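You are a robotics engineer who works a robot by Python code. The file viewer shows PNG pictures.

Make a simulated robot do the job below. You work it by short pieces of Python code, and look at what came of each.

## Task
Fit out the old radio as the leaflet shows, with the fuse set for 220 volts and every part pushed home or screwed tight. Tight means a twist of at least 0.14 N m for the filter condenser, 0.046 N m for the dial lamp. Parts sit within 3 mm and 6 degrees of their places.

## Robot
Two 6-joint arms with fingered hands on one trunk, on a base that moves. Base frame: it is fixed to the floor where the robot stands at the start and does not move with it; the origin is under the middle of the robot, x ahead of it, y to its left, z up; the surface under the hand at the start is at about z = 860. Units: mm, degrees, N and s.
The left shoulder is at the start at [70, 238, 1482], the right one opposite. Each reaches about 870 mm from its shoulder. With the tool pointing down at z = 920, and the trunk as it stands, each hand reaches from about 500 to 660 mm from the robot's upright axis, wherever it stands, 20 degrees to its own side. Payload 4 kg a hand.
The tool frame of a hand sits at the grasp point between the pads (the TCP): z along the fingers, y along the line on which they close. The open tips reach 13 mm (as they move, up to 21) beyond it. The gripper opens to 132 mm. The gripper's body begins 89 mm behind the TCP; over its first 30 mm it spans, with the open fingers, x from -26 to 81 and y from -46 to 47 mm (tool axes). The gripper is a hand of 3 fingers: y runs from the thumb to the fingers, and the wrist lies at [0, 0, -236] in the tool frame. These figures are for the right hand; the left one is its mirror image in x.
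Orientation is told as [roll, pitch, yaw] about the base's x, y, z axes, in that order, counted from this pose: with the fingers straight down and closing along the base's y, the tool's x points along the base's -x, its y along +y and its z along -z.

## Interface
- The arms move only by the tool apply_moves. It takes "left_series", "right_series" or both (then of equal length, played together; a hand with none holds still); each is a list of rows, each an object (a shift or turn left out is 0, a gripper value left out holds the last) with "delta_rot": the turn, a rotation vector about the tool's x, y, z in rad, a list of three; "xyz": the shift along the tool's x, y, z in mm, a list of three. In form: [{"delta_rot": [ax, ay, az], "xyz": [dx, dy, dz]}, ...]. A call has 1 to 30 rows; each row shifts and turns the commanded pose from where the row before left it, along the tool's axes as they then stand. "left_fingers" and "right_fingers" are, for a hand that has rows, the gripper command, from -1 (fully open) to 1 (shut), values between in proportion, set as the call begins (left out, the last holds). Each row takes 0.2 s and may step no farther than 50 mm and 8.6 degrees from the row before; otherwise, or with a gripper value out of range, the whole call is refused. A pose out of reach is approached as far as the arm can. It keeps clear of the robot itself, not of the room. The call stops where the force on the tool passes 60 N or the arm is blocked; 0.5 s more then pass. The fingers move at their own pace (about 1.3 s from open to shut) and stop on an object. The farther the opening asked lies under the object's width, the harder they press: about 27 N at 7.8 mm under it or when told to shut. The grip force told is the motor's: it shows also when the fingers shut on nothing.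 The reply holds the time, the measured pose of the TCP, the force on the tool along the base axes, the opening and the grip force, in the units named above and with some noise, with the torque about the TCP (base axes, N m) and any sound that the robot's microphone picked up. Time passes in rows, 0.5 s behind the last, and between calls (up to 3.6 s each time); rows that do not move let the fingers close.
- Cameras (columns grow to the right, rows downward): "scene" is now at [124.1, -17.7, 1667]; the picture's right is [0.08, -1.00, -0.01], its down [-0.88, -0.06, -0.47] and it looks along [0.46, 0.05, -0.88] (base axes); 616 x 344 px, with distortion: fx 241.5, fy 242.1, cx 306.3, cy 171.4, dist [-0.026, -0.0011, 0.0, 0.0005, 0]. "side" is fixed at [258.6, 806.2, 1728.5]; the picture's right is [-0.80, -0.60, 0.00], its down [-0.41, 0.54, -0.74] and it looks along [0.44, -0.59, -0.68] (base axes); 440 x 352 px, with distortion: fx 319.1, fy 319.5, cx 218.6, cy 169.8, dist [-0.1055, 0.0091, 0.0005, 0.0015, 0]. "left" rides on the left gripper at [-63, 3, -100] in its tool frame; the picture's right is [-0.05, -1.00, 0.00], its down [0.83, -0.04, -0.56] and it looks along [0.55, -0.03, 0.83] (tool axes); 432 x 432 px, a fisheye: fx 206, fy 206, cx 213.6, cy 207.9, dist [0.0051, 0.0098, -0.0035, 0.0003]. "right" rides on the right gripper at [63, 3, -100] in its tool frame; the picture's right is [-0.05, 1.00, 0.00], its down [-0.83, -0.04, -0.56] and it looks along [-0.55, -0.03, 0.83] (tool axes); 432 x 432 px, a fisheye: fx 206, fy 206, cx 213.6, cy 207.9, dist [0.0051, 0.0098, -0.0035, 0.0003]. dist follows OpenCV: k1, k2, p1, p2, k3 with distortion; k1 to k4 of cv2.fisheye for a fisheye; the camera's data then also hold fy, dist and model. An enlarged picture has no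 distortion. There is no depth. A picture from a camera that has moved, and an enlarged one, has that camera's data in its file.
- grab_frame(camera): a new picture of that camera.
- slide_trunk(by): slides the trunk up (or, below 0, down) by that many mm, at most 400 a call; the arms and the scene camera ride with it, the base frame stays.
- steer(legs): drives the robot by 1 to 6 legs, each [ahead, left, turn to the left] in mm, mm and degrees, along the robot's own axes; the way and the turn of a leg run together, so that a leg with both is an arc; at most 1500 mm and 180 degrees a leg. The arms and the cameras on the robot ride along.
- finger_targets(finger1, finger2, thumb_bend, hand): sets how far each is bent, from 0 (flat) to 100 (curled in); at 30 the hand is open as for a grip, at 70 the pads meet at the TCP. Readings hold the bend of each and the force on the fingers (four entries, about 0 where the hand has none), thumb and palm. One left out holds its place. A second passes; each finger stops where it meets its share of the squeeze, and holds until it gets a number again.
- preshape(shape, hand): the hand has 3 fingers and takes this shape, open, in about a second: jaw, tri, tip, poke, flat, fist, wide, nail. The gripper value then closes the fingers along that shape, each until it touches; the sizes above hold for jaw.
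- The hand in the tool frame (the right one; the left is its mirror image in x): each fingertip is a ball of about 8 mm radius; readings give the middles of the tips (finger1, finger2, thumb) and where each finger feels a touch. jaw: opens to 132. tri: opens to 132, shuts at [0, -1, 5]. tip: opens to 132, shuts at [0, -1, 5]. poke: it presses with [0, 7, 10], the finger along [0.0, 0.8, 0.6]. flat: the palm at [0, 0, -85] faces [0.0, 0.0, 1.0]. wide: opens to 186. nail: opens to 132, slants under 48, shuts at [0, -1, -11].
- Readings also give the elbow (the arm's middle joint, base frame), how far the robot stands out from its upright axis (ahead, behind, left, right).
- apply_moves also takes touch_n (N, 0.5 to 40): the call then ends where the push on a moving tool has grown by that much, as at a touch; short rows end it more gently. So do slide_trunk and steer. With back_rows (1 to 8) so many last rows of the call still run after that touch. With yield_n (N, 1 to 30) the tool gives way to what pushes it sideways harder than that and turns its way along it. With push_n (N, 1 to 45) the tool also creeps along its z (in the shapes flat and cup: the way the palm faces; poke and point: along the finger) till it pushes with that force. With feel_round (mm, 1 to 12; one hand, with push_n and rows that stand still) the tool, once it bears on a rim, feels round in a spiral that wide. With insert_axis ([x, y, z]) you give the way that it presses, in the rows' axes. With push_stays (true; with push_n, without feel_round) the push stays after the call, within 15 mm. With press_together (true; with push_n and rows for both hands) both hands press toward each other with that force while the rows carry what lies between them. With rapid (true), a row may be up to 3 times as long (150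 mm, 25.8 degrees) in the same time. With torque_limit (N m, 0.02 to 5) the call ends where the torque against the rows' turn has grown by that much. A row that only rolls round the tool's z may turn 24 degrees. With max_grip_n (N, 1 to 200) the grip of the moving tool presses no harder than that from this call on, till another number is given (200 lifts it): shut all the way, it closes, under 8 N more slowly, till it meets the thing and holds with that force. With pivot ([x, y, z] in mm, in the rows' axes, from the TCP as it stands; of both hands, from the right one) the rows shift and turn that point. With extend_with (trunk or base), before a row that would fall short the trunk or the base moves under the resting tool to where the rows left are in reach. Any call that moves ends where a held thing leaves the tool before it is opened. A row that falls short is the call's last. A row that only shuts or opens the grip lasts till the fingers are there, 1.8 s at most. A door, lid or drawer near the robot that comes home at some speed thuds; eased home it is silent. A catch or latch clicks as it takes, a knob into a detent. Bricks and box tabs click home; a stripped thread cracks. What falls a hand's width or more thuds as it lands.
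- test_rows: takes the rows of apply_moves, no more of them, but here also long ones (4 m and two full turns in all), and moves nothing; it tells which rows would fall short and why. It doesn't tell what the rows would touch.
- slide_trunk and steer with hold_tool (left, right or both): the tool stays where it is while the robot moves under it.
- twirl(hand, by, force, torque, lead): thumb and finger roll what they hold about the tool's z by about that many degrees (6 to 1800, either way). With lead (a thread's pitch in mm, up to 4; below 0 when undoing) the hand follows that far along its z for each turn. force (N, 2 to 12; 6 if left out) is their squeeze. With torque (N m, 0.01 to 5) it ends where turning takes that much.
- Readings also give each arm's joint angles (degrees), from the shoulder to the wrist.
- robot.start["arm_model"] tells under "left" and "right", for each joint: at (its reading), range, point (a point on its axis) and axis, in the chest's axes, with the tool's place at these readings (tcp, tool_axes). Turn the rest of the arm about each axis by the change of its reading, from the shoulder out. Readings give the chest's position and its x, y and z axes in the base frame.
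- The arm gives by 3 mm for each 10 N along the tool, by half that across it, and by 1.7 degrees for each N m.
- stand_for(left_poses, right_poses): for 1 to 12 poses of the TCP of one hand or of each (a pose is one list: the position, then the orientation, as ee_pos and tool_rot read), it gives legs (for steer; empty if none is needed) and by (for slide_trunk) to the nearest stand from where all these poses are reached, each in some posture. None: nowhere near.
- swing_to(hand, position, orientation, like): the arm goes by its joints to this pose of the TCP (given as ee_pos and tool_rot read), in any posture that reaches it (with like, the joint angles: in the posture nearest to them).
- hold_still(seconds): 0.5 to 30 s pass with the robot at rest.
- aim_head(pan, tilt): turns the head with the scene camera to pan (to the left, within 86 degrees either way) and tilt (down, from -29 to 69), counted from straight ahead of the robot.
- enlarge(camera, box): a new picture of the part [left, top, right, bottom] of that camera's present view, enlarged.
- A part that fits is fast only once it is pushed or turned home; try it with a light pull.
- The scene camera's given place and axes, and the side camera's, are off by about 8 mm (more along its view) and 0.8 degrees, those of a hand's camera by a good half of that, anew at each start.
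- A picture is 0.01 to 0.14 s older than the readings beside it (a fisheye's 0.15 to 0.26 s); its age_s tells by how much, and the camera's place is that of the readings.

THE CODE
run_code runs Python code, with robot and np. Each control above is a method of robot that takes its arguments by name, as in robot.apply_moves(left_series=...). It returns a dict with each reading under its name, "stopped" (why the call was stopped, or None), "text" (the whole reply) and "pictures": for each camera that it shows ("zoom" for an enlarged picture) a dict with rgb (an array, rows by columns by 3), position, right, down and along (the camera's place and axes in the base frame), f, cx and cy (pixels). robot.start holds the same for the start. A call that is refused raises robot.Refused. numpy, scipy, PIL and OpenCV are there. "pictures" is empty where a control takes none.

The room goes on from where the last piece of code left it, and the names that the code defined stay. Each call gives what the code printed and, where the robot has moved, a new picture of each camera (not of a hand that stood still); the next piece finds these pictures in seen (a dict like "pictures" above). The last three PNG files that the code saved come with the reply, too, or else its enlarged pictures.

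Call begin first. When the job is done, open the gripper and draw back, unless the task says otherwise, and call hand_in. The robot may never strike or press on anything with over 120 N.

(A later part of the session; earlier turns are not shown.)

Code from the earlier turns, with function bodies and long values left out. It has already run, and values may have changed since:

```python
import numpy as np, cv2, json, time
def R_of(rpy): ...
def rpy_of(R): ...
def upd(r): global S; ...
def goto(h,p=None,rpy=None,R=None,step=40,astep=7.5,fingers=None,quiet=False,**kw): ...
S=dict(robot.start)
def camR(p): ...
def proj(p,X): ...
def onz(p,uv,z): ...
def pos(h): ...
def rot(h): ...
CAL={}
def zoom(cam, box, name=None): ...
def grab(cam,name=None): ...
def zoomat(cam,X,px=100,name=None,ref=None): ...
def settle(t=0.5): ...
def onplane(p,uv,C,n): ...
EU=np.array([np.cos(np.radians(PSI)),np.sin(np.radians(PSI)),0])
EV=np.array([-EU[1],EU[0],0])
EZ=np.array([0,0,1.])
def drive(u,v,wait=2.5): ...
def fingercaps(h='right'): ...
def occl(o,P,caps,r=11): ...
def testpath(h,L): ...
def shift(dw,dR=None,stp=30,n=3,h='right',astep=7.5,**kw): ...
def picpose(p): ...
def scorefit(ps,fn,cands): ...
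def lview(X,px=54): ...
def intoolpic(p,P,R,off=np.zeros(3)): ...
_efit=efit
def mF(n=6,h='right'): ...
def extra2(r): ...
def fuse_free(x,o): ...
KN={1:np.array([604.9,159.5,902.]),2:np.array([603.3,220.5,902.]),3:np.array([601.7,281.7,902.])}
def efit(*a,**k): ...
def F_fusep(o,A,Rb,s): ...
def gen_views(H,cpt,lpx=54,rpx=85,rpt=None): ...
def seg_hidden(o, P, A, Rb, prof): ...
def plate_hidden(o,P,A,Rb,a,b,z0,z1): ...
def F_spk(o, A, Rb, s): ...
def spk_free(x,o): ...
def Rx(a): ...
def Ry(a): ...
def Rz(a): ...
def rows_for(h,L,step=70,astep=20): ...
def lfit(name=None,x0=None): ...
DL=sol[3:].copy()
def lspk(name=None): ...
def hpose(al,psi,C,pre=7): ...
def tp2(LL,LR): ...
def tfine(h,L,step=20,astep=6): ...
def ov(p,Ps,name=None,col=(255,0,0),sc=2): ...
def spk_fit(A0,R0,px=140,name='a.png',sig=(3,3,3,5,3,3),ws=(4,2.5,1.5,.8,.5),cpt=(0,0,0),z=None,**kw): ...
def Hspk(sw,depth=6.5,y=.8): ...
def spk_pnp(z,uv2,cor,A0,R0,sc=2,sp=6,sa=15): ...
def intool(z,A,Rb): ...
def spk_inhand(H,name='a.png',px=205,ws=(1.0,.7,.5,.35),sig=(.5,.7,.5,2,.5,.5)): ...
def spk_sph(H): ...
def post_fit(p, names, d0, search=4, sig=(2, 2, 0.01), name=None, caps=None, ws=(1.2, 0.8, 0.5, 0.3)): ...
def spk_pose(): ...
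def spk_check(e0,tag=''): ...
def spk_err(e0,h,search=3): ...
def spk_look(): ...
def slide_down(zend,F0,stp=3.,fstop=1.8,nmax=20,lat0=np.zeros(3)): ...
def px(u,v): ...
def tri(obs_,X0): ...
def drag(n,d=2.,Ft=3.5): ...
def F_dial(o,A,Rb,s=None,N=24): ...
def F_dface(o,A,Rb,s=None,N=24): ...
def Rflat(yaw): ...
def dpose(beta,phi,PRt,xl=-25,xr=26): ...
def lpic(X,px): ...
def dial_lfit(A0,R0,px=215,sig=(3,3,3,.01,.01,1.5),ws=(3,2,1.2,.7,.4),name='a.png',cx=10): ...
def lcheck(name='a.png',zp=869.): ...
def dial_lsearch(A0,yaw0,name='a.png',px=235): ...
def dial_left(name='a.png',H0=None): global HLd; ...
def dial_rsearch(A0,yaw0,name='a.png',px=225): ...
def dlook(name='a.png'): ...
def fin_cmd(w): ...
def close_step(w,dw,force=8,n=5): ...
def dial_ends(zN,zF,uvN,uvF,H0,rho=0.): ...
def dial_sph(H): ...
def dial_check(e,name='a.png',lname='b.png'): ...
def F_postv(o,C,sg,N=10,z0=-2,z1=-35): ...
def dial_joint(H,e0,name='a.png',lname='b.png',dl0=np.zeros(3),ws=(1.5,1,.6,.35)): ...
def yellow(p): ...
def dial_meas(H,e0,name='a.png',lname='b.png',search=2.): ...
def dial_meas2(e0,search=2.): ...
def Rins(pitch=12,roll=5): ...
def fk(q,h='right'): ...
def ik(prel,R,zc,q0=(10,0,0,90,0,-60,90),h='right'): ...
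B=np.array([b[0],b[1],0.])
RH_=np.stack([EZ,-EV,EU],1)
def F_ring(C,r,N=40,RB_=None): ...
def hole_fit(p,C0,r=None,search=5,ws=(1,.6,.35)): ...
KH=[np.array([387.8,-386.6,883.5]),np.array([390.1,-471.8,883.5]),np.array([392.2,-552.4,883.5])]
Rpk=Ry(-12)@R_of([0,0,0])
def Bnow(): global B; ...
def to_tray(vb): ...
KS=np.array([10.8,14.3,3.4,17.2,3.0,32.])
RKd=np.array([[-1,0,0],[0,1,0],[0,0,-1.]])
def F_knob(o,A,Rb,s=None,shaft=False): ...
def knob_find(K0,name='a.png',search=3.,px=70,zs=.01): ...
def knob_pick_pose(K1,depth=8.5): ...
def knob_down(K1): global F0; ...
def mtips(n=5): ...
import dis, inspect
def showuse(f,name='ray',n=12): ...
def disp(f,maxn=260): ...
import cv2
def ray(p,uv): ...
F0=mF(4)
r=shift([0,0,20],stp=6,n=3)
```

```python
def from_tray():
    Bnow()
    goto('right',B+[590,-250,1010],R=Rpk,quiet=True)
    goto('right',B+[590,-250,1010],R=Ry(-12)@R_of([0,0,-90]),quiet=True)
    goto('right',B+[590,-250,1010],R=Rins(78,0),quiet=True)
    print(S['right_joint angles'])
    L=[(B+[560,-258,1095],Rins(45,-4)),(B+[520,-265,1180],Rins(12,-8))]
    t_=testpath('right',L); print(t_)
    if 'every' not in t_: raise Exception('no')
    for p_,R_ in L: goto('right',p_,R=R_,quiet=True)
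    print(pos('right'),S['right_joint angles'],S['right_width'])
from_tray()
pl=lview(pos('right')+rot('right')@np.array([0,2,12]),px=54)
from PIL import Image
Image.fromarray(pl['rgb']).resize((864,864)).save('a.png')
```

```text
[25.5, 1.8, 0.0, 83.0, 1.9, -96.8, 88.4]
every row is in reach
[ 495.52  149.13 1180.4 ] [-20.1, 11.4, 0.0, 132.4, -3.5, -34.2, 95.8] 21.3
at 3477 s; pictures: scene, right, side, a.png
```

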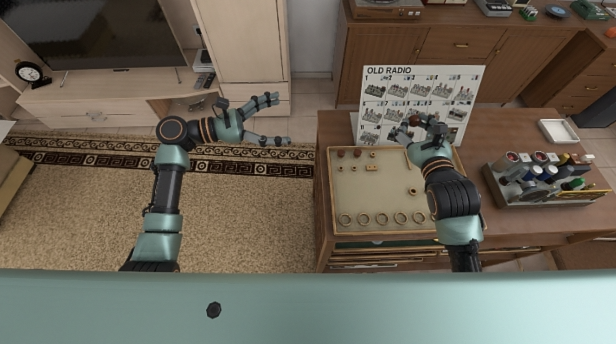

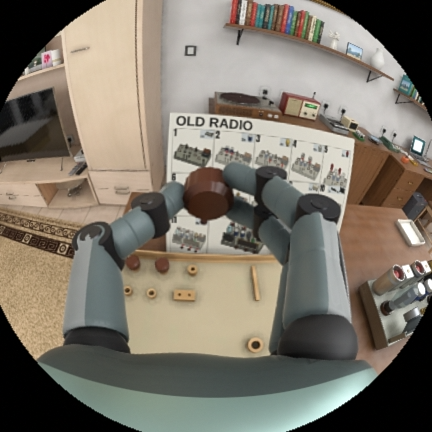

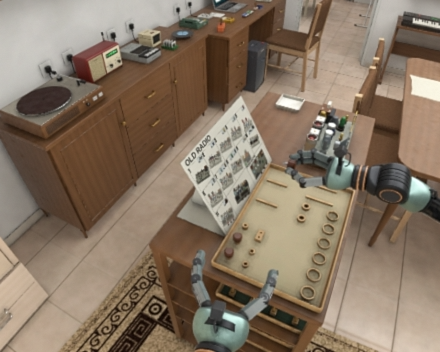

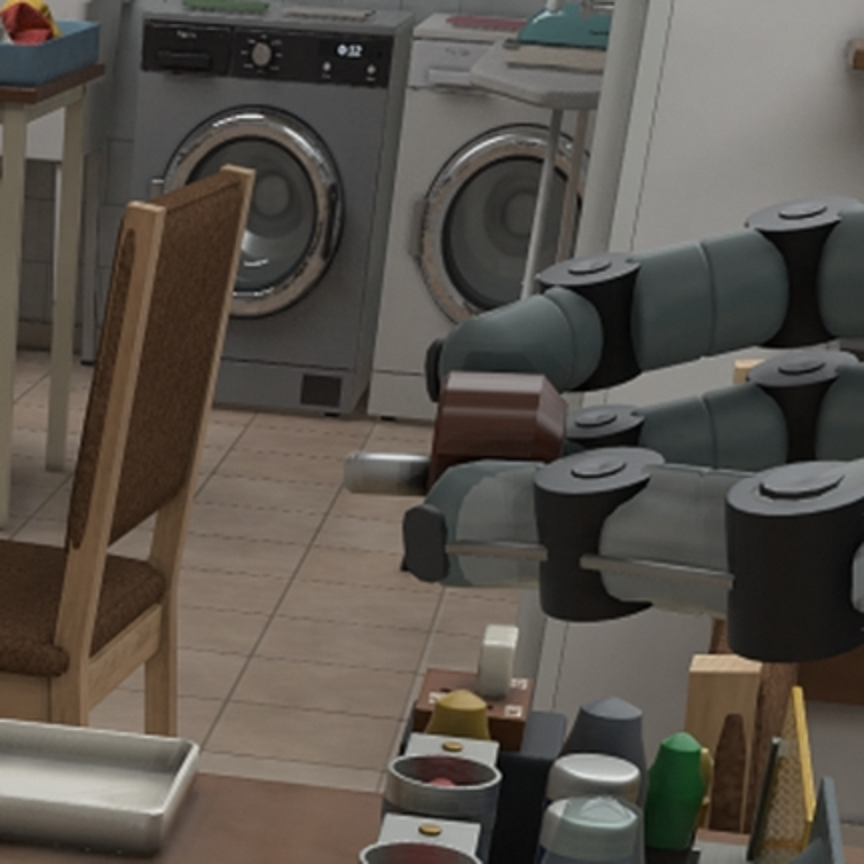

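```python
disp(lview);disp(lpic);disp(intoolpic);disp(picpose);disp(Rins);disp(hole_fit,300);disp(fingercaps,200)
print(DL,RKd,RH_)
```

```text
lview : <resume> grab 'left' <call> =b zoomat 'left' X, px b ('ref',) <call_kw> <return_v>
lpic : <resume> lview X, px <call> =l, l 'position' <subscr> rot 'left' <call> DL <op:@> <op:+> l 'position' = l 'position' <subscr> l 'position0' = l <return_v>
intoolpic : <resume> dict p <call> =q camR p <call> R <op:@> =Rc, R T p 'position' <subscr> off <op:+> P <op:-> <op:@> q 'position' = Rc <unpack_s> q 'right' = q 'down' = q 'along' = q 'position' <subscr> q 'position0' = q <return_v>
picpose : <resume> CAL 'right' <subscr> =c Rot from_rotvec c 3 6 <slice> <call> as_matrix <call> T RC0 <op:@> =Rc C0 RC0 T c None 3 <slice> <op:@> <op:+> =oc camR p <call> T Rc <op:@> =R, p 'position' <subscr> R, oc <op:@> <op:-> R <build_tu> <return_v>
Rins : <resume> Rz 1.52 <call> Rx roll <call> <op:@> Ry 90 pitch <op:-> <unary_ne> <call> <op:@> R_of <build_li> (0, 0, -180) <list_ext> <call> <op:@> <return_v>
hole_fit : <make_cel:p> <make_cel:C0> <make_cel:r> <make_cel:C> <make_cel:im> <resume> cv2 GaussianBlur p 'rgb' <subscr> astype np float32 <call> mean 2 <call> (0, 0) 1 <call> =im C0 im p <build_tu> <code object sc at 0x7f04e4389920, file "code328", line 6> <make_fun> <set_func:closure> =sc np arange search <unary_ne> search 0.1 <op:+> 0.35 <call> <get_iter> i j <swap> <build_li> <swap> <get_iter> <for_iter:to L4> =i np arange search <unary_ne> search 0.1 <op:+> 0.35 <call> <get_iter> <get_iter> <for_iter:to L3> =j, i j <build_tu> <list_app> <jump_bac:to L2> <end_for> <pop_top> <jump_bac:to L1> <end_for> <pop_top> =cs =i =j cs int np argmax cs <get_iter> c <swap> <build_li> <swap> <get_iter> <for_iter:to L6> =c, sc <push_nul> c <call> <list_app>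 <jump_bac:to L5> <end_for> <pop_top> <swap> =c <call> <call> <subscr> =c C0 c 0 <subscr> EV <op:*> <op:+> c 1 <subscr> EZ <op:*> <op:+> =C efit p <build_li> C r <build_tu> <code object <lambda> at 0x7f04e3db48f0, file "code328", line 10> <make_fun> <set_func:closure> 0 <build_li> 3 <op:*> 1 1 r <pop_jump:to L7> 0.5 <jump_for:to L8> 0.001 <build_li> (0.45, 0.3) 1.2 False ('ws', 'thr', 'verbose') <call_kw> =x C x 0 <subscr> EV <op:*> <op:+> x 1 <subscr> EZ <op:*> <op:+> r <copy> <to_bool> <pop_jump:to L9> <pop_top> 3.4 x 2 <subscr> <op:+> <build_tu> <return_v> <swap> <pop_top> <swap> =j =i <reraise> <swap> <pop_top> <swap> =c <reraise>
fingercaps : <resume> rot h <call> =R pos h <call> =p <build_li> =caps enumerate S h '_fingertips' <op:+> <subscr> <call> <get_iter> <for_iter:to L10> <unpack_s> =i, t np array t <call> =t, i 2 <compare_:bool(<)> <pop_jump:to L2> 1 <jump_for:to L3> -1 =sg S h '_shape' <op:+> <subscr> 'nail' <compare_:bool(!=)> <pop_jump:to L4> t, t 0 sg 13 <op:*> -17 <build_li> <op:+> t 0 sg 32 <op:*> -47 <build_li> <op:+> np array t 0 <subscr> sg 35 <op:*> -95 <build_li> <call> <build_li> <jump_for:to L5> t, t 0 sg 22 <op:*> -3 <build_li> <op:+> t 0 sg 42 <op:*> -30 <build_li> <op:+> np array t 0 <subscr> sg 35 <op:*> -95 <build_li> <call> <build_li> =pts zip pts None -1 <slice> pts 1 None <slice> <call> <get_iter> <for_iter:to L9> <unpack_s> =a, b np linspace 0 1 6 <call> <get_iter> <for_iter:to L8> =s, caps append p, R a, b a <op:-> s <op:*> <op:+> <op:@> <op:+> <call> <pop_top> <jump_bac:to L7> <end_for> <pop_top> <jump_bac:to L6> <end_for> <pop_top> <jump_bac:to L1> <end_for> <pop_top> np array caps <call> <return_v>
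[-2.86  1.99 -3.43] [[-1.  0.  0.]
 [ 0.  1.  0.]
 [ 0.  0. -1.]] [[ 0.    0.03  1.  ]
 [ 0.   -1.    0.03]
 [ 1.   -0.    0.  ]]
at 3477 s; pictures: none, as the robot has not moved
```

```python
from scipy.spatial.transform import Rotation as Rot
def frame_of(d,xh=np.array([0,0,1.])):
    d=np.array(d,float);d/=np.linalg.norm(d);x=xh-d*(xh@d);x/=np.linalg.norm(x);return np.stack([x,np.cross(d,x),d],1)
KS[5]=29.2
KT=dict(A=np.array([-2,2.2,-3.5]),d=np.array([np.sin(np.radians(12)),0,np.cos(np.radians(12))]))
def knob_in_tool(name='a.png',sig=(1,1,1,3,3),px_=80,ws=(1.5,0.9,0.6,0.4)):
    P,R=pos('right'),rot('right')
    z=zoomat('right',P+R@(KT['A']+8*KT['d']),px_)
    P,R=picpose(z)
    A0=P+R@KT['A'];Rb0=R@frame_of(KT['d'],np.array([1,0,0.]))
    def fn(x,o):
        return F_knob(o,A0+R@x[:3],Rb0@Rot.from_rotvec(np.radians([x[3],x[4],0])).as_matrix())
    return z,P,R,A0,Rb0,fn
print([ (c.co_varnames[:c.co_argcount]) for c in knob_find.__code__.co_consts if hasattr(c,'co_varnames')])
for c in knob_find.__code__.co_consts:
    if hasattr(c,'co_varnames'):
        print(' '.join(y.argrepr for y in dis.get_instructions(c) if y.argrepr))
```

```text
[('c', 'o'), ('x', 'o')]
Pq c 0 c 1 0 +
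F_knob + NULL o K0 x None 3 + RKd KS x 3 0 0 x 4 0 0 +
at 3477 s; pictures: none, as the robot has not moved
```

```python
def knob_in_tool(name='a.png',sig=(1,1,1,3,3),px_=80,ws=(1.5,0.9,0.6,0.4),upd_=True):
    P,R=pos('right'),rot('right')
    z=zoomat('right',P+R@(KT['A']+8*KT['d']),px_)
    P,R=picpose(z)
    A0=P+R@KT['A'];Rb0=R@frame_of(KT['d'],np.array([1,0,0.]))
    def pose_(x): return A0+R@x[:3],Rb0@Rot.from_rotvec(np.radians([x[3],x[4],0])).as_matrix()
    def fn(x,o): return F_knob(o,*pose_(x))
    x=efit([z],fn,[0]*5,list(sig),ws=ws,caps=fingercaps(),thr=1.0,verbose=False)
    A,Rb=pose_(x)
    ov(z,[fn(x,z['position'])[0]],name)
    At=R.T@(A-P);dt=R.T@Rb[:,2]
    print('knob in tool',At.round(2),'dir',dt.round(3),'pitch',np.degrees(np.arctan2(dt[0],dt[2])).round(1),'side',np.degrees(np.arcsin(dt[1])).round(1),'tip',(At+29.2*dt).round(2))
    if upd_: KT['A']=At;KT['d']=dt
    return z
z=knob_in_tool()
P,R=pos('right'),rot('right')
l=lpic(P+R@(KT['A']+14*KT['d']),54)
A=P+R@KT['A'];Rb=R@frame_of(KT['d'],np.array([1,0,0.]))
ov(l,[F_knob(l['position'],A,Rb,shaft=True)[0]],'b.png')
```

```text
knob in tool [ 0.17  3.8  -6.54] dir [ 0.18 -0.02  0.98] pitch 10.4 side -0.9 tip [ 5.42  3.33 22.18]
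at 3477 s; pictures: a.png, b.png
```

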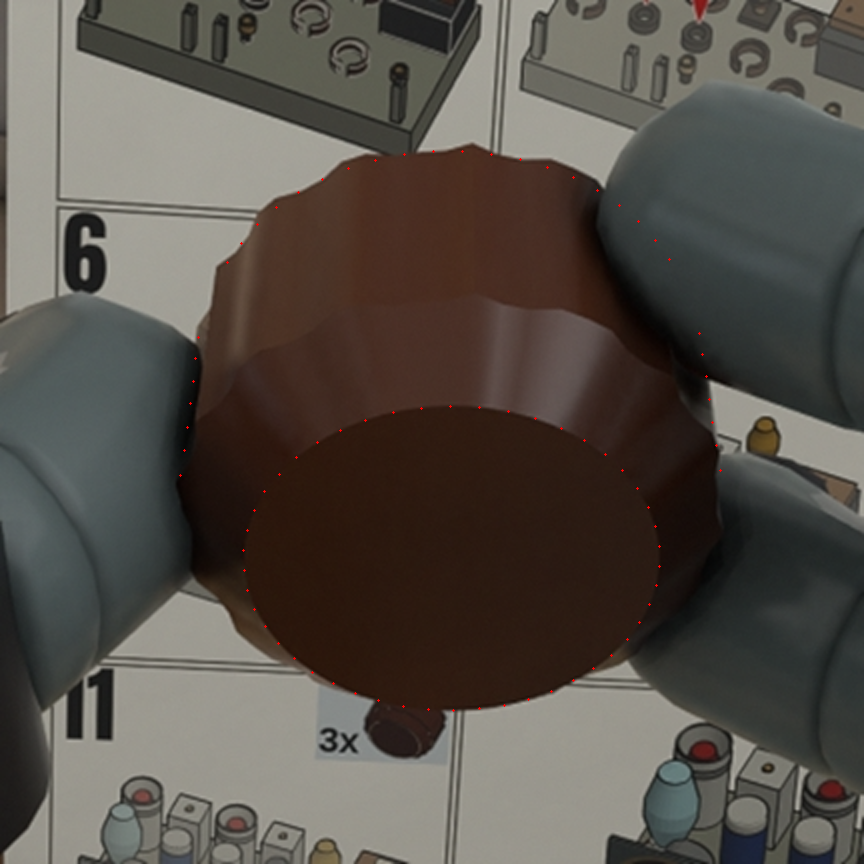

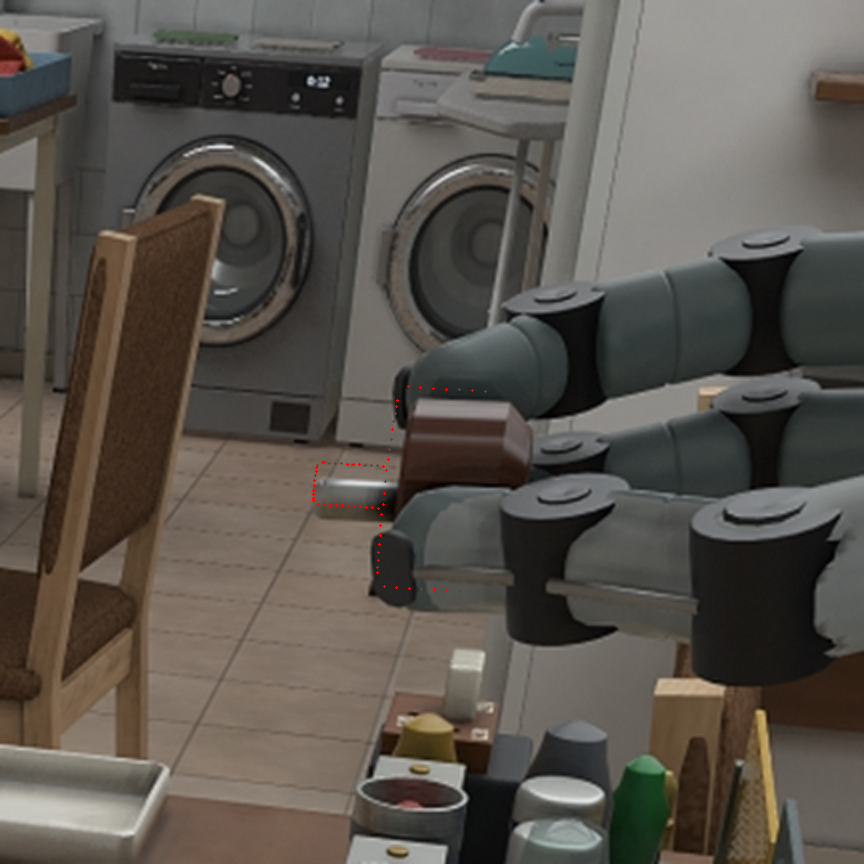

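```python
print(S['right_fingertips'],mtips(5))
P,R=pos('right'),rot('right')
l=lpic(P+R@(KT['A']+14*KT['d']),40)
A=P+R@KT['A'];Rb=R@frame_of(KT['d'],np.array([1,0,0.]))
def fnl(x,o):
    Rb2=Rot.from_rotvec(np.radians(x[2])*EV).as_matrix()@Rb
    s=KS.copy();s[5]+=x[3]
    Cc=A+20*Rb[:,2]+x[0]*EU+x[1]*EZ
    return F_knob(o,Cc-20*Rb2[:,2],Rb2,s,shaft=True)
x=efit([l],fnl,[-1.5,-2,0,0],[2,2,4,2],ws=(2,1.2,0.8,0.6),caps=fingercaps(),thr=1.0,verbose=False)
print(x, Rb[:,2])
ov(l,[fnl(x,l['position'])[0]],'b.png')
```

```text
[[12.5, 19.4, 4.4], [-11.8, 18.7, 4.8], [0.1, -19.5, 4.3]] [[ 12.5  19.4   4.4]
 [-11.8  18.7   4.8]
 [  0.1 -19.5   4.3]]
[-1.94 -2.95  2.12  2.35] [ 1.    0.03 -0.03]
at 3479 s; pictures: scene, side, b.png
```

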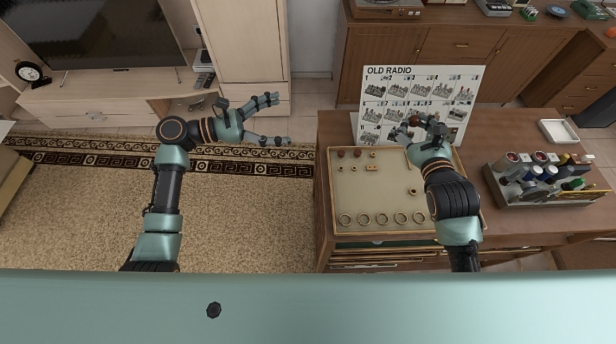

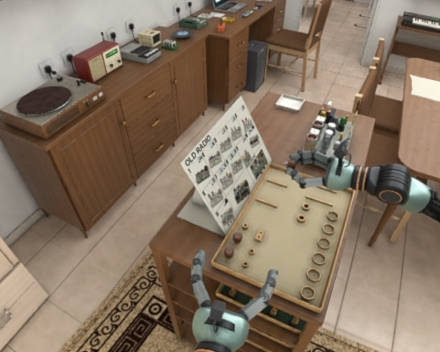

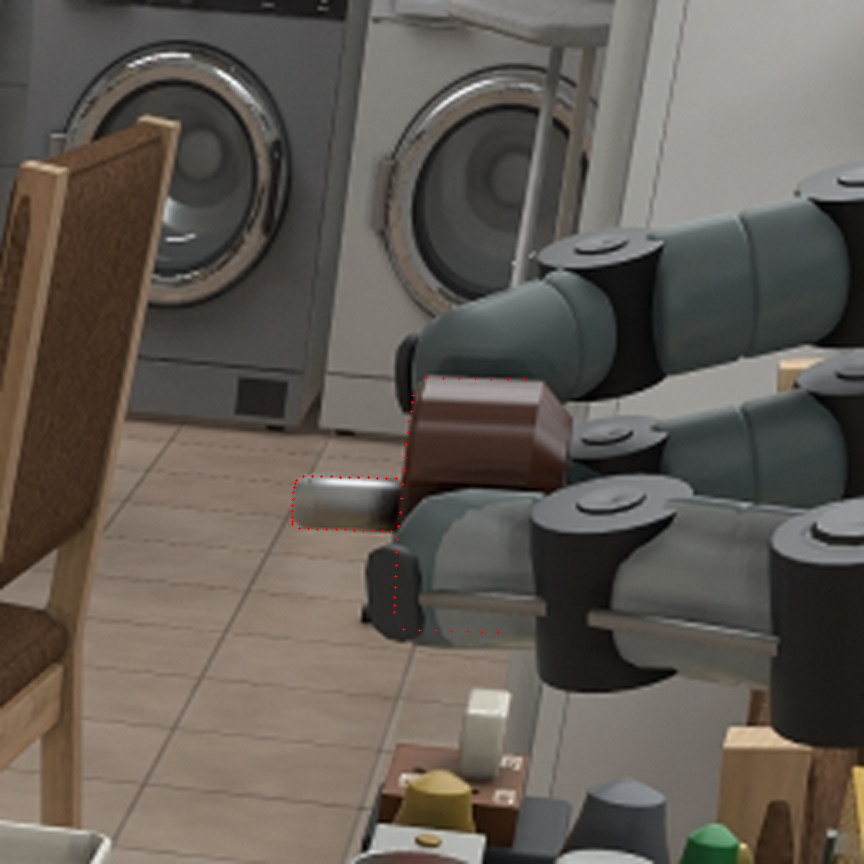

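```python
KS=np.array([10.7,14.15,3.4,17.2,3.0,31.0])*np.array([1.025,1.025,1.025,1.025,1,1])
KT['A']=np.array([-1.5,3.0,-4.0]);KT['d']=np.array([np.sin(np.radians(8.8)),0,np.cos(np.radians(8.8))])
def to_holes(vb):
    Bnow()
    drive(-212,B[1],wait=1); drive(-212,vb); print(Bnow(),pos('right'),pos('left'))
to_holes(-130)
Image.fromarray(grab('scene')['rgb']).resize((1232,688)).save('a.png')
```

```text
base [-211.93  411.4     0.1 ]
base [-217.17 -123.24   -0.2 ]
[-217.17 -123.24    0.  ] [ 303.87 -392.88 1180.4 ] [ 304.78  -58.31 1196.4 ]
at 3488 s; pictures: scene, right, left, side, a.png
```

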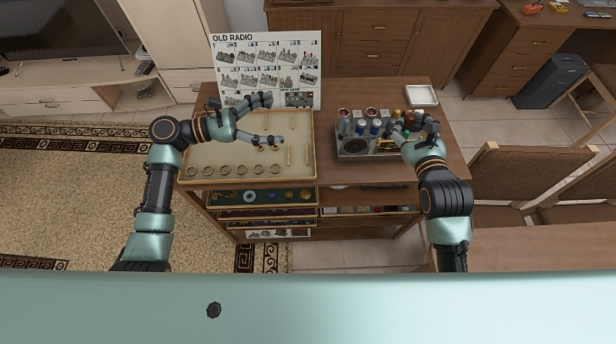

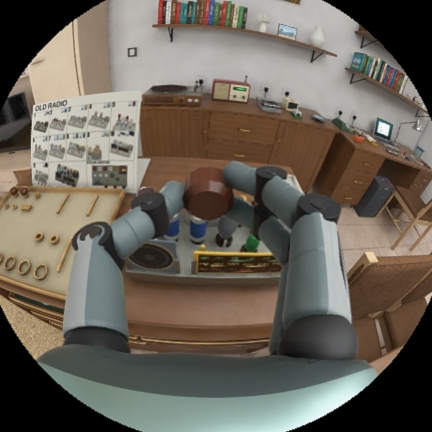

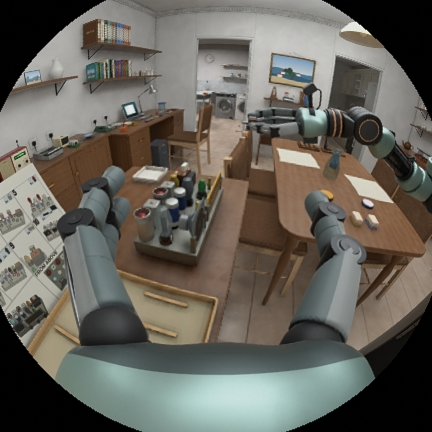

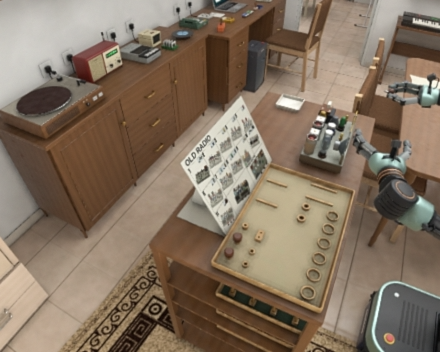

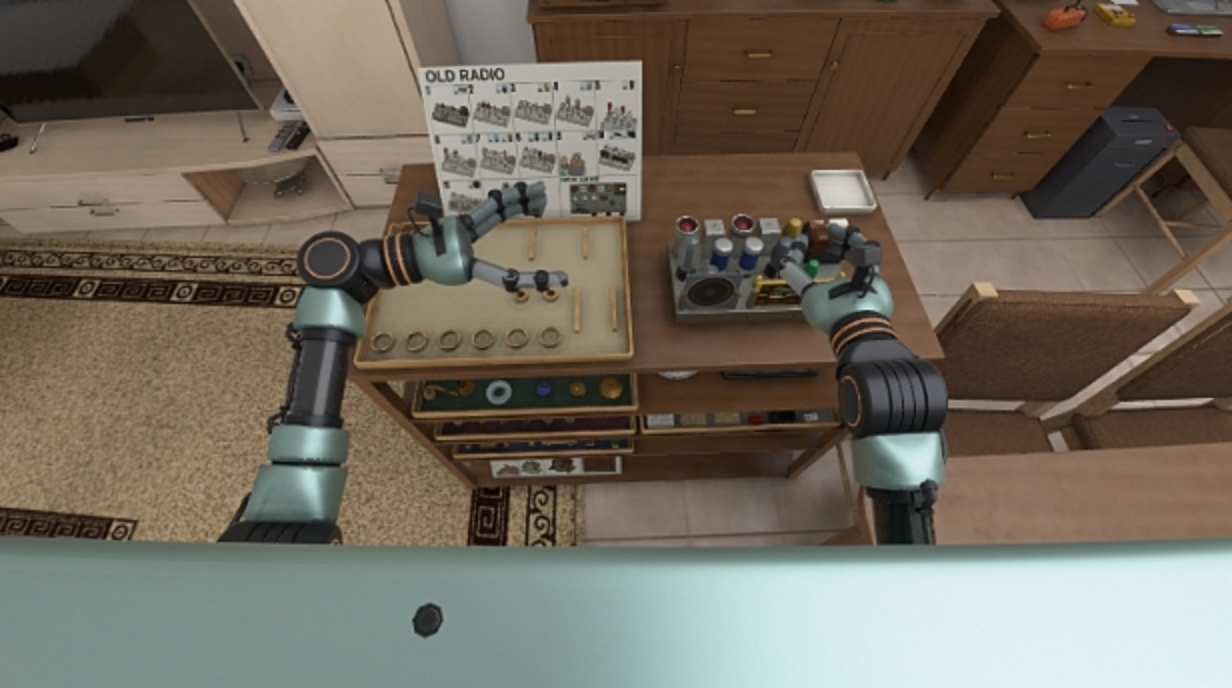

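```python
print(S['right_elbow'],S['left_elbow'])
r=robot.slide_trunk(by=-250); upd(r); settle(0.5); print(r['stopped'],pos('right'),pos('left'),S['right_elbow'],S['chest position'])
def knob_tcp(H,gap,R):
    # TCP such that the shaft tip is `gap` before the hole
    return H-gap*EU-R@(KT['A']+KS[5]*KT['d'])
RI=Rins(10,-8)
pt=knob_tcp(KH[0],25,RI)
print(pt, RI@KT['d'])
L=[(pt+[-10,0,15],RI),(pt+[0,0,4],RI),(knob_tcp(KH[0],-14,RI),RI)]
print(testpath('right',L))
goto('right',L[0][0],R=RI,step=12,quiet=True)
goto('right',L[1][0],R=RI,step=4,quiet=True,touch_n=6)
print(pos('right'),S['right_joint angles'],mF(4))
z=zoomat('right',KH[0]-10*EU,110,name='a.png')
l=lpic(KH[0]-15*EU,50); Image.fromarray(l['rgb']).resize((864,864)).save('b.png')
```

```text
[-170.3, -417.0, 1134.8] [-93.6, 184.1, 1139.7]
None [ 304.62 -392.59  932.  ] [303.57 -58.23 945.6 ] [-171.1, -425.7, 884.0] [-194.6, -169.7, 1197.5]
[ 335.94 -384.8   884.5 ] [ 1.    0.02 -0.02]
every row is in reach
[ 333.07 -385.32  891.3 ] [-16.6, 2.8, 0.0, 121.8, -0.5, -24.8, 84.1] [-0.09 -0.21  0.01]
at 3497 s; pictures: scene, right, left, side, a.png, b.png
```

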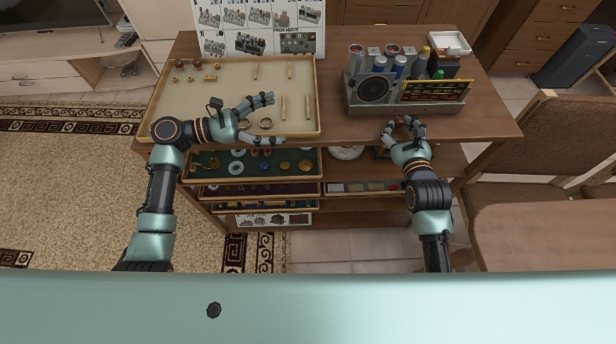

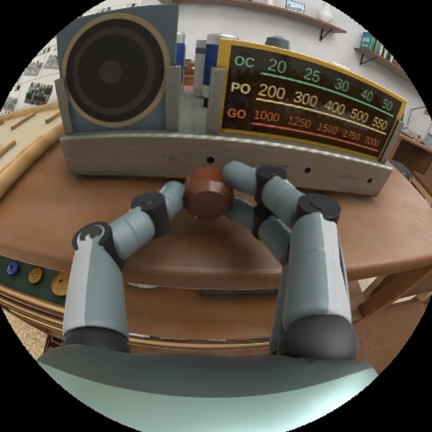

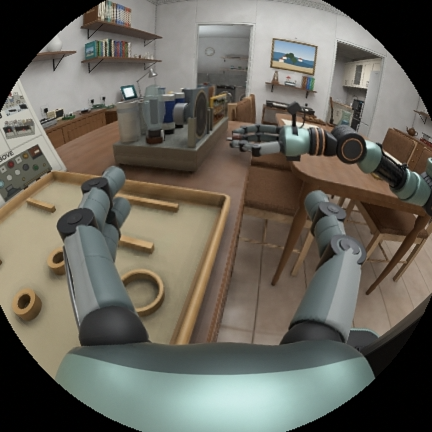

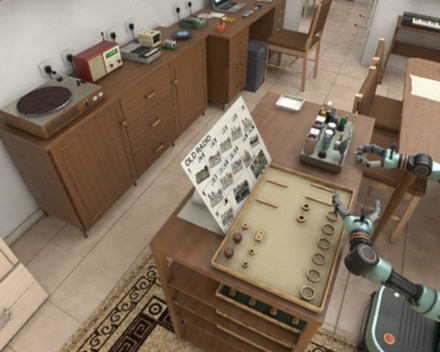

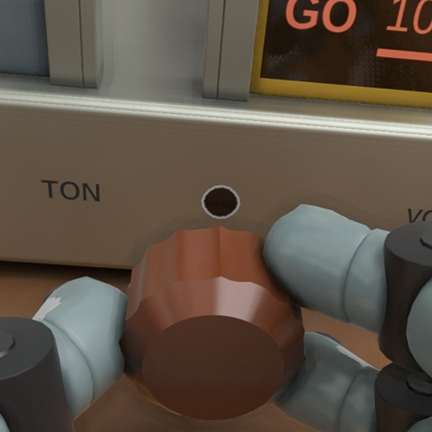

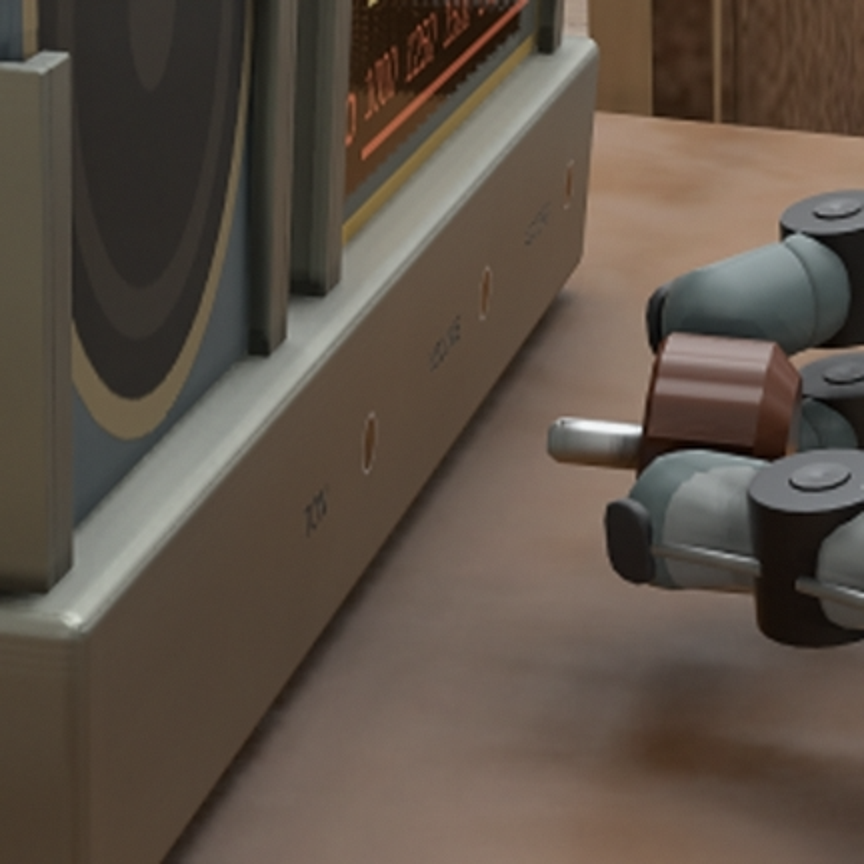

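```python
disp(F_ring)
def left_hole(l,H):
    # hole centre in left picture, on plane through H normal EV
    im=cv2.GaussianBlur(l['rgb'].astype(np.float32).mean(2),(0,0),0.8)
    from scipy.ndimage import map_coordinates as mc
    a=np.linspace(0,2*np.pi,40,endpoint=False)
    C=3.5*(np.outer(np.cos(a),EV)+np.outer(np.sin(a),EZ))
    def sc(du,dz):
        uv=proj(l,H+du*EU+dz*EZ+C)
        return mc(im,[uv[:,1],uv[:,0]],order=1).mean()-0.5*(mc(im,[uv[:,1],uv[:,0]-3],order=1).mean()+mc(im,[uv[:,1],uv[:,0]+3],order=1).mean())
    cs=[(i,j) for i in np.arange(-6,6.1,0.25) for j in np.arange(-6,6.1,0.25)]
    c=cs[int(np.argmax([sc(*c) for c in cs]))]
    cs=[(c[0]+i,c[1]+j) for i in np.arange(-.3,.31,0.05) for j in np.arange(-.3,.31,0.05)]
    c=cs[int(np.argmax([sc(*c) for c in cs]))]
    return H+c[0]*EU+c[1]*EZ,H+c[0]*EU+c[1]*EZ+C
LOFF=np.zeros(2)
def left_knob(l,A,Rb,x0=None,sl=0.01,sp=2):
    def fnl(x,o):
        Rb2=Rot.from_rotvec(np.radians(x[2])*EV).as_matrix()@Rb
        s=KS.copy();s[5]+=x[3]
        Cc=A+KS[5]*Rb[:,2]+x[0]*EU+x[1]*EZ
        return F_knob(o,Cc-KS[5]*Rb2[:,2],Rb2,s,shaft=True)
    caps=fingercaps()
    if x0 is None:
        Pq=fnl([0,0,0,0],l['position'])[0]; Pq=Pq[np.linalg.norm(Pq-A,axis=1)<100]
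        Pq=Pq[~occl(l['position'],Pq,caps,9)]
        c=scorefit([l],lambda c,o:Pq+c[0]*EU+c[1]*EZ,[np.array([i,j]) for i in np.arange(-6,6.1,0.4) for j in np.arange(-6,6.1,0.4)])
        x0=[c[0],c[1],0,0]
    x=efit([l],fnl,x0,[2,2,sp,sl],ws=(1.0,0.7,0.5),caps=caps,thr=1.0,verbose=False)
    return x,fnl(x,l['position'])[0]
def rel_meas(i,fitk=True,sl=0.01):
    H=KH[i]
    if fitk: knob_in_tool(name='a.png',sig=(1,1,1,1.5,1.5))
    z=zoomat('right',H,60);P,R=picpose(z)
    Hr,rr=hole_fit(z,H,search=5)
    A=P+R@KT['A'];Rb=R@frame_of(KT['d'],np.array([1,0,0.]));T=A+KS[5]*Rb[:,2]
    Dr=Hr-T
    ov(z,[F_ring(Hr,rr)[0]],'c.png',sc=1)
    l=lpic((H+T)/2-5*EU,40)
    Hl,ringp=left_hole(l,Hr)
    x,pts=left_knob(l,A,Rb,sl=sl)
    Tl=T+x[0]*EU+x[1]*EZ+x[3]*Rb[:,2]
    Dl=Hl-Tl
    ov(l,[pts,ringp],'b.png')
    d=Rot.from_rotvec(np.radians(x[2])*EV).as_matrix()@Rb[:,2]
    print('P',P.round(1),'right D',np.round([Dr@EU,Dr@EV,Dr@EZ],2),'r',round(rr,2),'| left D',np.round([Dl@EU,Dl@EV,Dl@EZ],2),'x',x.round(2),'Hl-H',(Hl-H).round(1),'dir yaw,pitch',np.degrees([d@EV,d@EZ]).round(1))
    return np.array([Dl@EU,Dr@EV,Dl@EZ]),P
D,P=rel_meas(0,sl=1)
```

```text
F_ring : <resume> np linspace 0 2 np pi <op:*> N False ('endpoint',) <call_kw> =a np cos a <call> None None <build_sl> None <build_tu> <subscr> np sin a <call> None None <build_sl> None <build_tu> <subscr> =s, c C, r c EZ <op:*> s EV <op:*> <op:+> <op:*> <op:+> s <unary_ne> EZ <op:*> c EV <op:*> <op:+> <build_tu> <return_v>
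knob in tool [-1.09  3.71 -4.57] dir [ 0.17 -0.01  0.98] pitch 10.1 side -0.7 tip [ 4.03  3.36 24.17]
P [ 333.  -383.1  889.5] right D [28.42 -1.94 -5.03] r 3.52 | left D [21.99 -1.94 -8.88] x [ 1.21  4.9  -1.29  0.72] Hl-H [-4.5 -0.6  2.3] dir yaw,pitch [0.5 1.3]
at 3497 s; pictures: a.png, c.png, b.png
```

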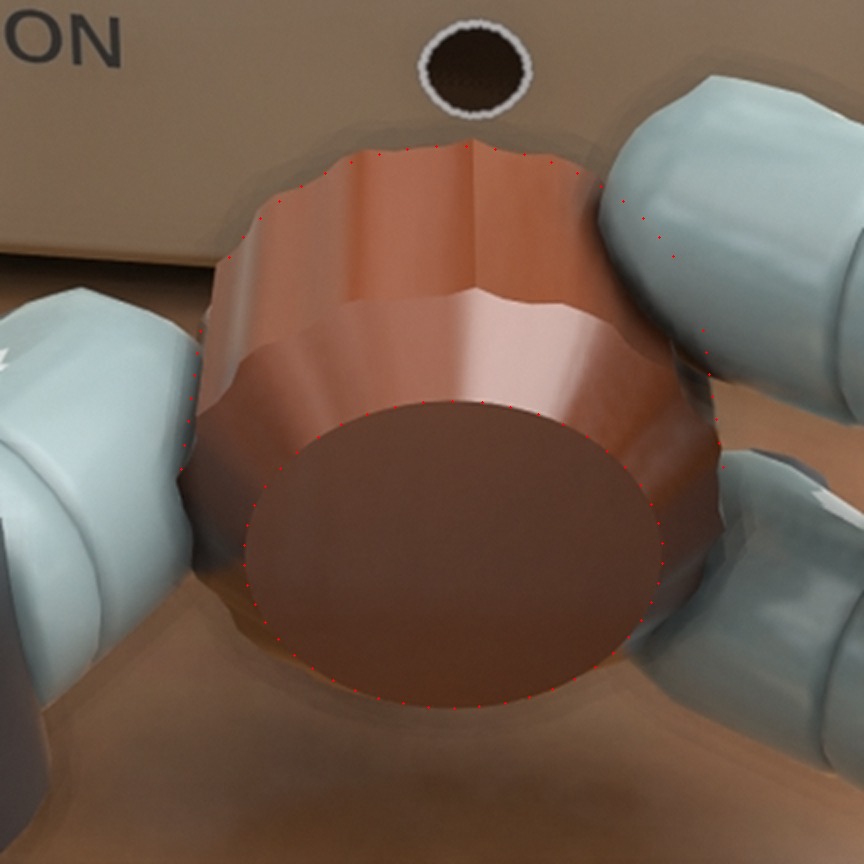

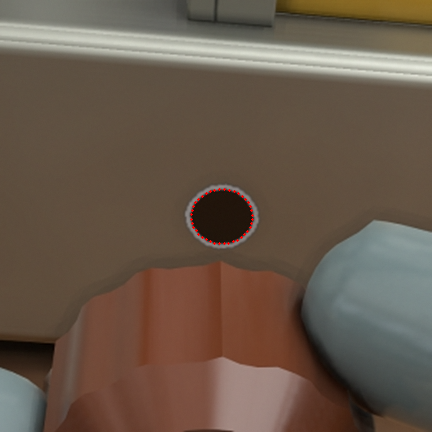

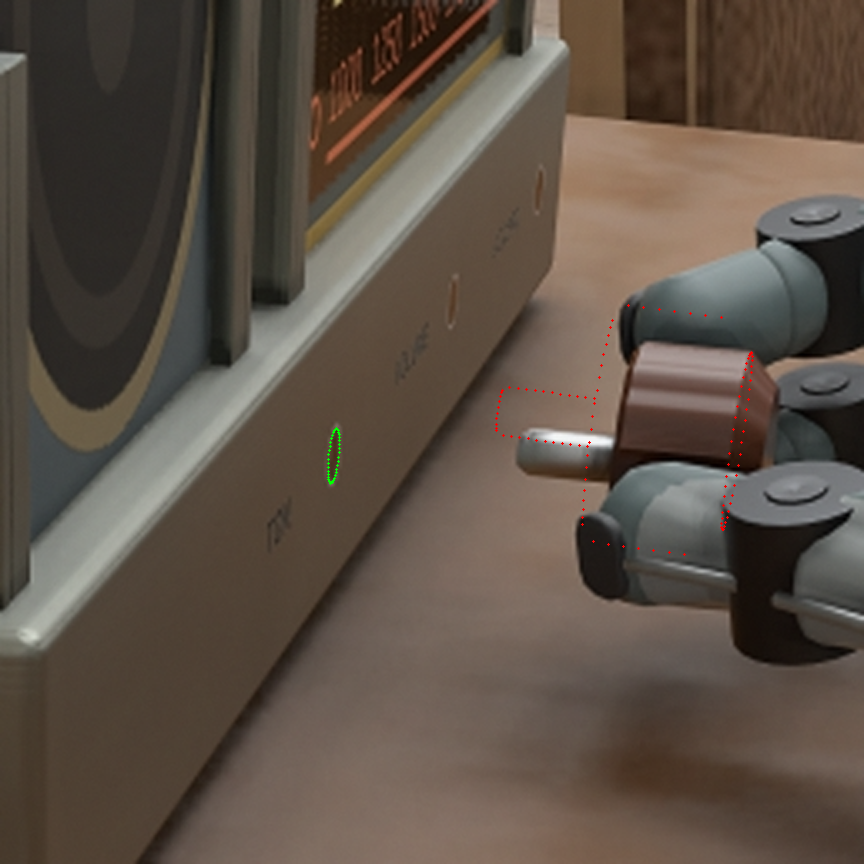

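```python
for k in range(3):
    g_=grab('right'); print(picpose(g_)[0].round(2),rpy_of(picpose(g_)[1]))
mF(3);print(pos('right'),rpy_of(rot('right')))
disp(grab);disp(zoom,200);disp(pos)
print(CAL['right'])
```

```text
[ 332.97 -383.13  889.48] [  39.85   77.06 -139.57]
[ 332.97 -383.13  889.48] [  39.85   77.06 -139.57]
[ 332.97 -383.13  889.48] [  39.85   77.06 -139.57]
[ 334.16 -382.65  890.6 ] [  39.5   77.2 -139.9]
grab : <resume> toW robot grab_frame cam ('camera',) <call_kw> 'pictures' <subscr> cam <subscr> cam <call> =p name <to_bool> <pop_jump:to L1> Image fromarray p 'rgb' <subscr> <call> save name <call> <pop_top> p <return_v>
zoom : <resume> robot enlarge cam, box <get_iter> b <swap> <build_li> <swap> <get_iter> <for_iter:to L2> =b float b <call> <list_app> <jump_bac:to L1> <end_for> <pop_top> <swap> =b ('camera', 'box') <call_kw> =r toW r 'pictures' <subscr> 'zoom' <subscr> cam <call> =p name <to_bool> <pop_jump:to L3> Image fromarray p 'rgb' <subscr> <call> save name <call> <pop_top> p <return_v> <swap> <pop_top> <swap> =b <reraise>
pos : <resume> RW T np array S h '_ee_pos' <op:+> <subscr> float <call> <op:@> <return_v>
[ 5.34  2.3   1.68  0.01  0.   -0.  ]
at 3497 s; pictures: scene, side
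```

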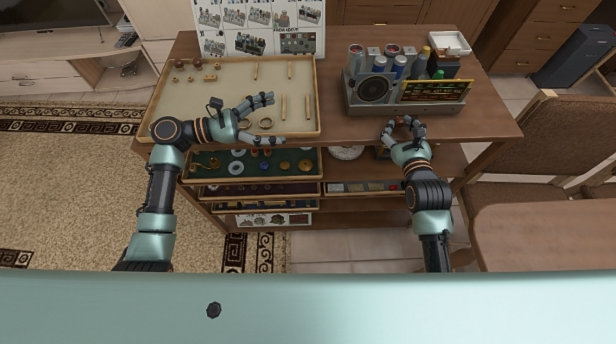

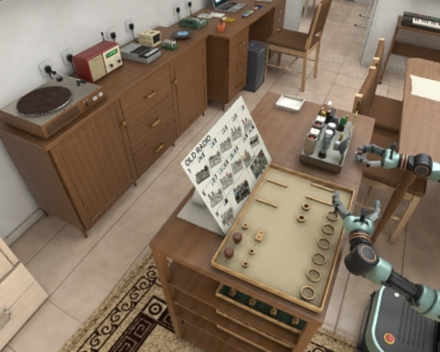

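```python
LOFF=np.array([-1.3,0.3])
def rel_meas(i,fitk=True,sl=0.01,hole_r=True,Hl0=None):
    global LOFF
    H=KH[i]
    if fitk: knob_in_tool(name='a.png',sig=(1,1,1,1.5,1.5))
    z=zoomat('right',H,60);P,R=picpose(z)
    if hole_r:
        Hr,rr=hole_fit(z,H,search=5); ov(z,[F_ring(Hr,rr)[0]],'c.png',sc=1); HM[i]=Hr
    else: Hr,rr=HM[i],0
    A=P+R@KT['A'];Rb=R@frame_of(KT['d'],np.array([1,0,0.]));T=A+KS[5]*Rb[:,2]
    Dr=Hr-T
    l=lpic((H+T)/2-5*EU,40)
    Hl,ringp=left_hole(l,Hr)
    x,pts=left_knob(l,A,Rb,x0=[LOFF[0],LOFF[1],0,0],sl=sl)
    LOFF=x[:2].copy()
    Tl=T+x[0]*EU+x[1]*EZ+x[3]*Rb[:,2]
    Dl=Hl-Tl
    ov(l,[pts,ringp],'b.png')
    d=Rot.from_rotvec(np.radians(x[2])*EV).as_matrix()@Rb[:,2]
    print('P',P.round(1),'right D',np.round([Dr@EU,Dr@EV,Dr@EZ],2),'r',round(rr,2),'| left D',np.round([Dl@EU,Dl@EV,Dl@EZ],2),'x',x.round(2),'Hl-H',(Hl-H).round(1),'dir yaw,pitch',np.degrees([d@EV,d@EZ]).round(1))
    return np.array([Dl@EU,Dr@EV,Dl@EZ]),P
HM={}
D,P=rel_meas(0,fitk=False,sl=1)
```

```text
P [ 333.  -383.1  889.6] right D [28.42 -1.93 -5.06] r 3.52 | left D [25.01 -1.94 -4.1 ] x [-1.95  0.04 -1.28  0.86] Hl-H [-4.5 -0.6  2.3] dir yaw,pitch [0.5 1.3]
at 3497 s; pictures: c.png, b.png
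```

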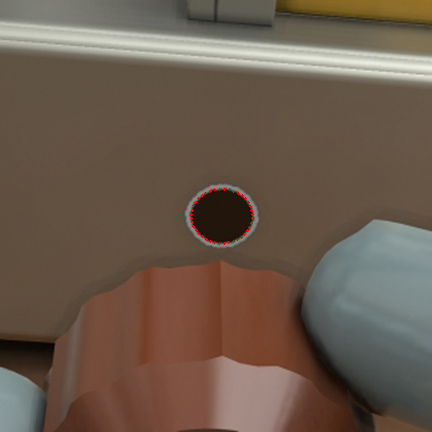

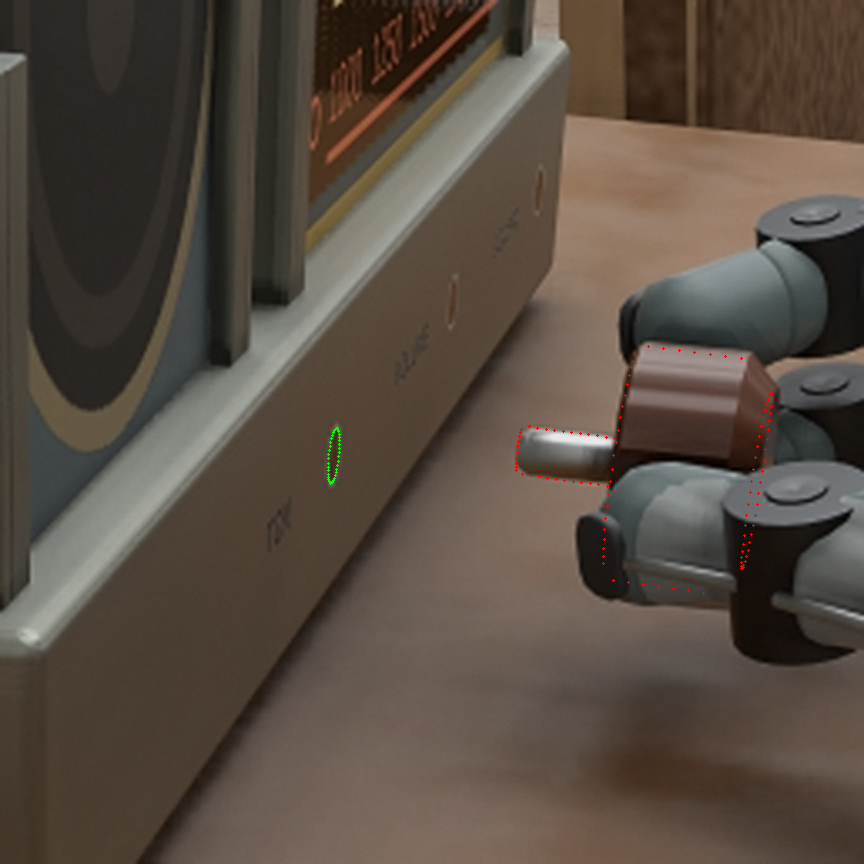

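```python
KS[5]=31.8;KS[4]=2.7
LOFF=np.array([-1.95,0.1])
F0=mF(4)
r=shift(2*EU-1.9*EV-3.6*EZ,stp=1.0,n=6,touch_n=4); extra2(r); print(mF(4)-F0)
D,P=rel_meas(0,fitk=True)
```

```text
[0.09 0.21 0.15]
knob in tool [-1.    3.64 -4.73] dir [ 0.18 -0.03  0.98] pitch 10.1 side -1.4 tip [ 4.13  2.92 24.01]
P [ 334.4 -385.5  884.9] right D [26.41 -0.72 -1.  ] r 3.53 | left D [24.15 -0.72 -0.32] x [-2.08  0.77 -1.68  0.  ] Hl-H [-4.3 -1.3  2.2] dir yaw,pitch [1.1 1.6]
at 3502 s; pictures: scene, right, side, a.png, c.png, b.png
```

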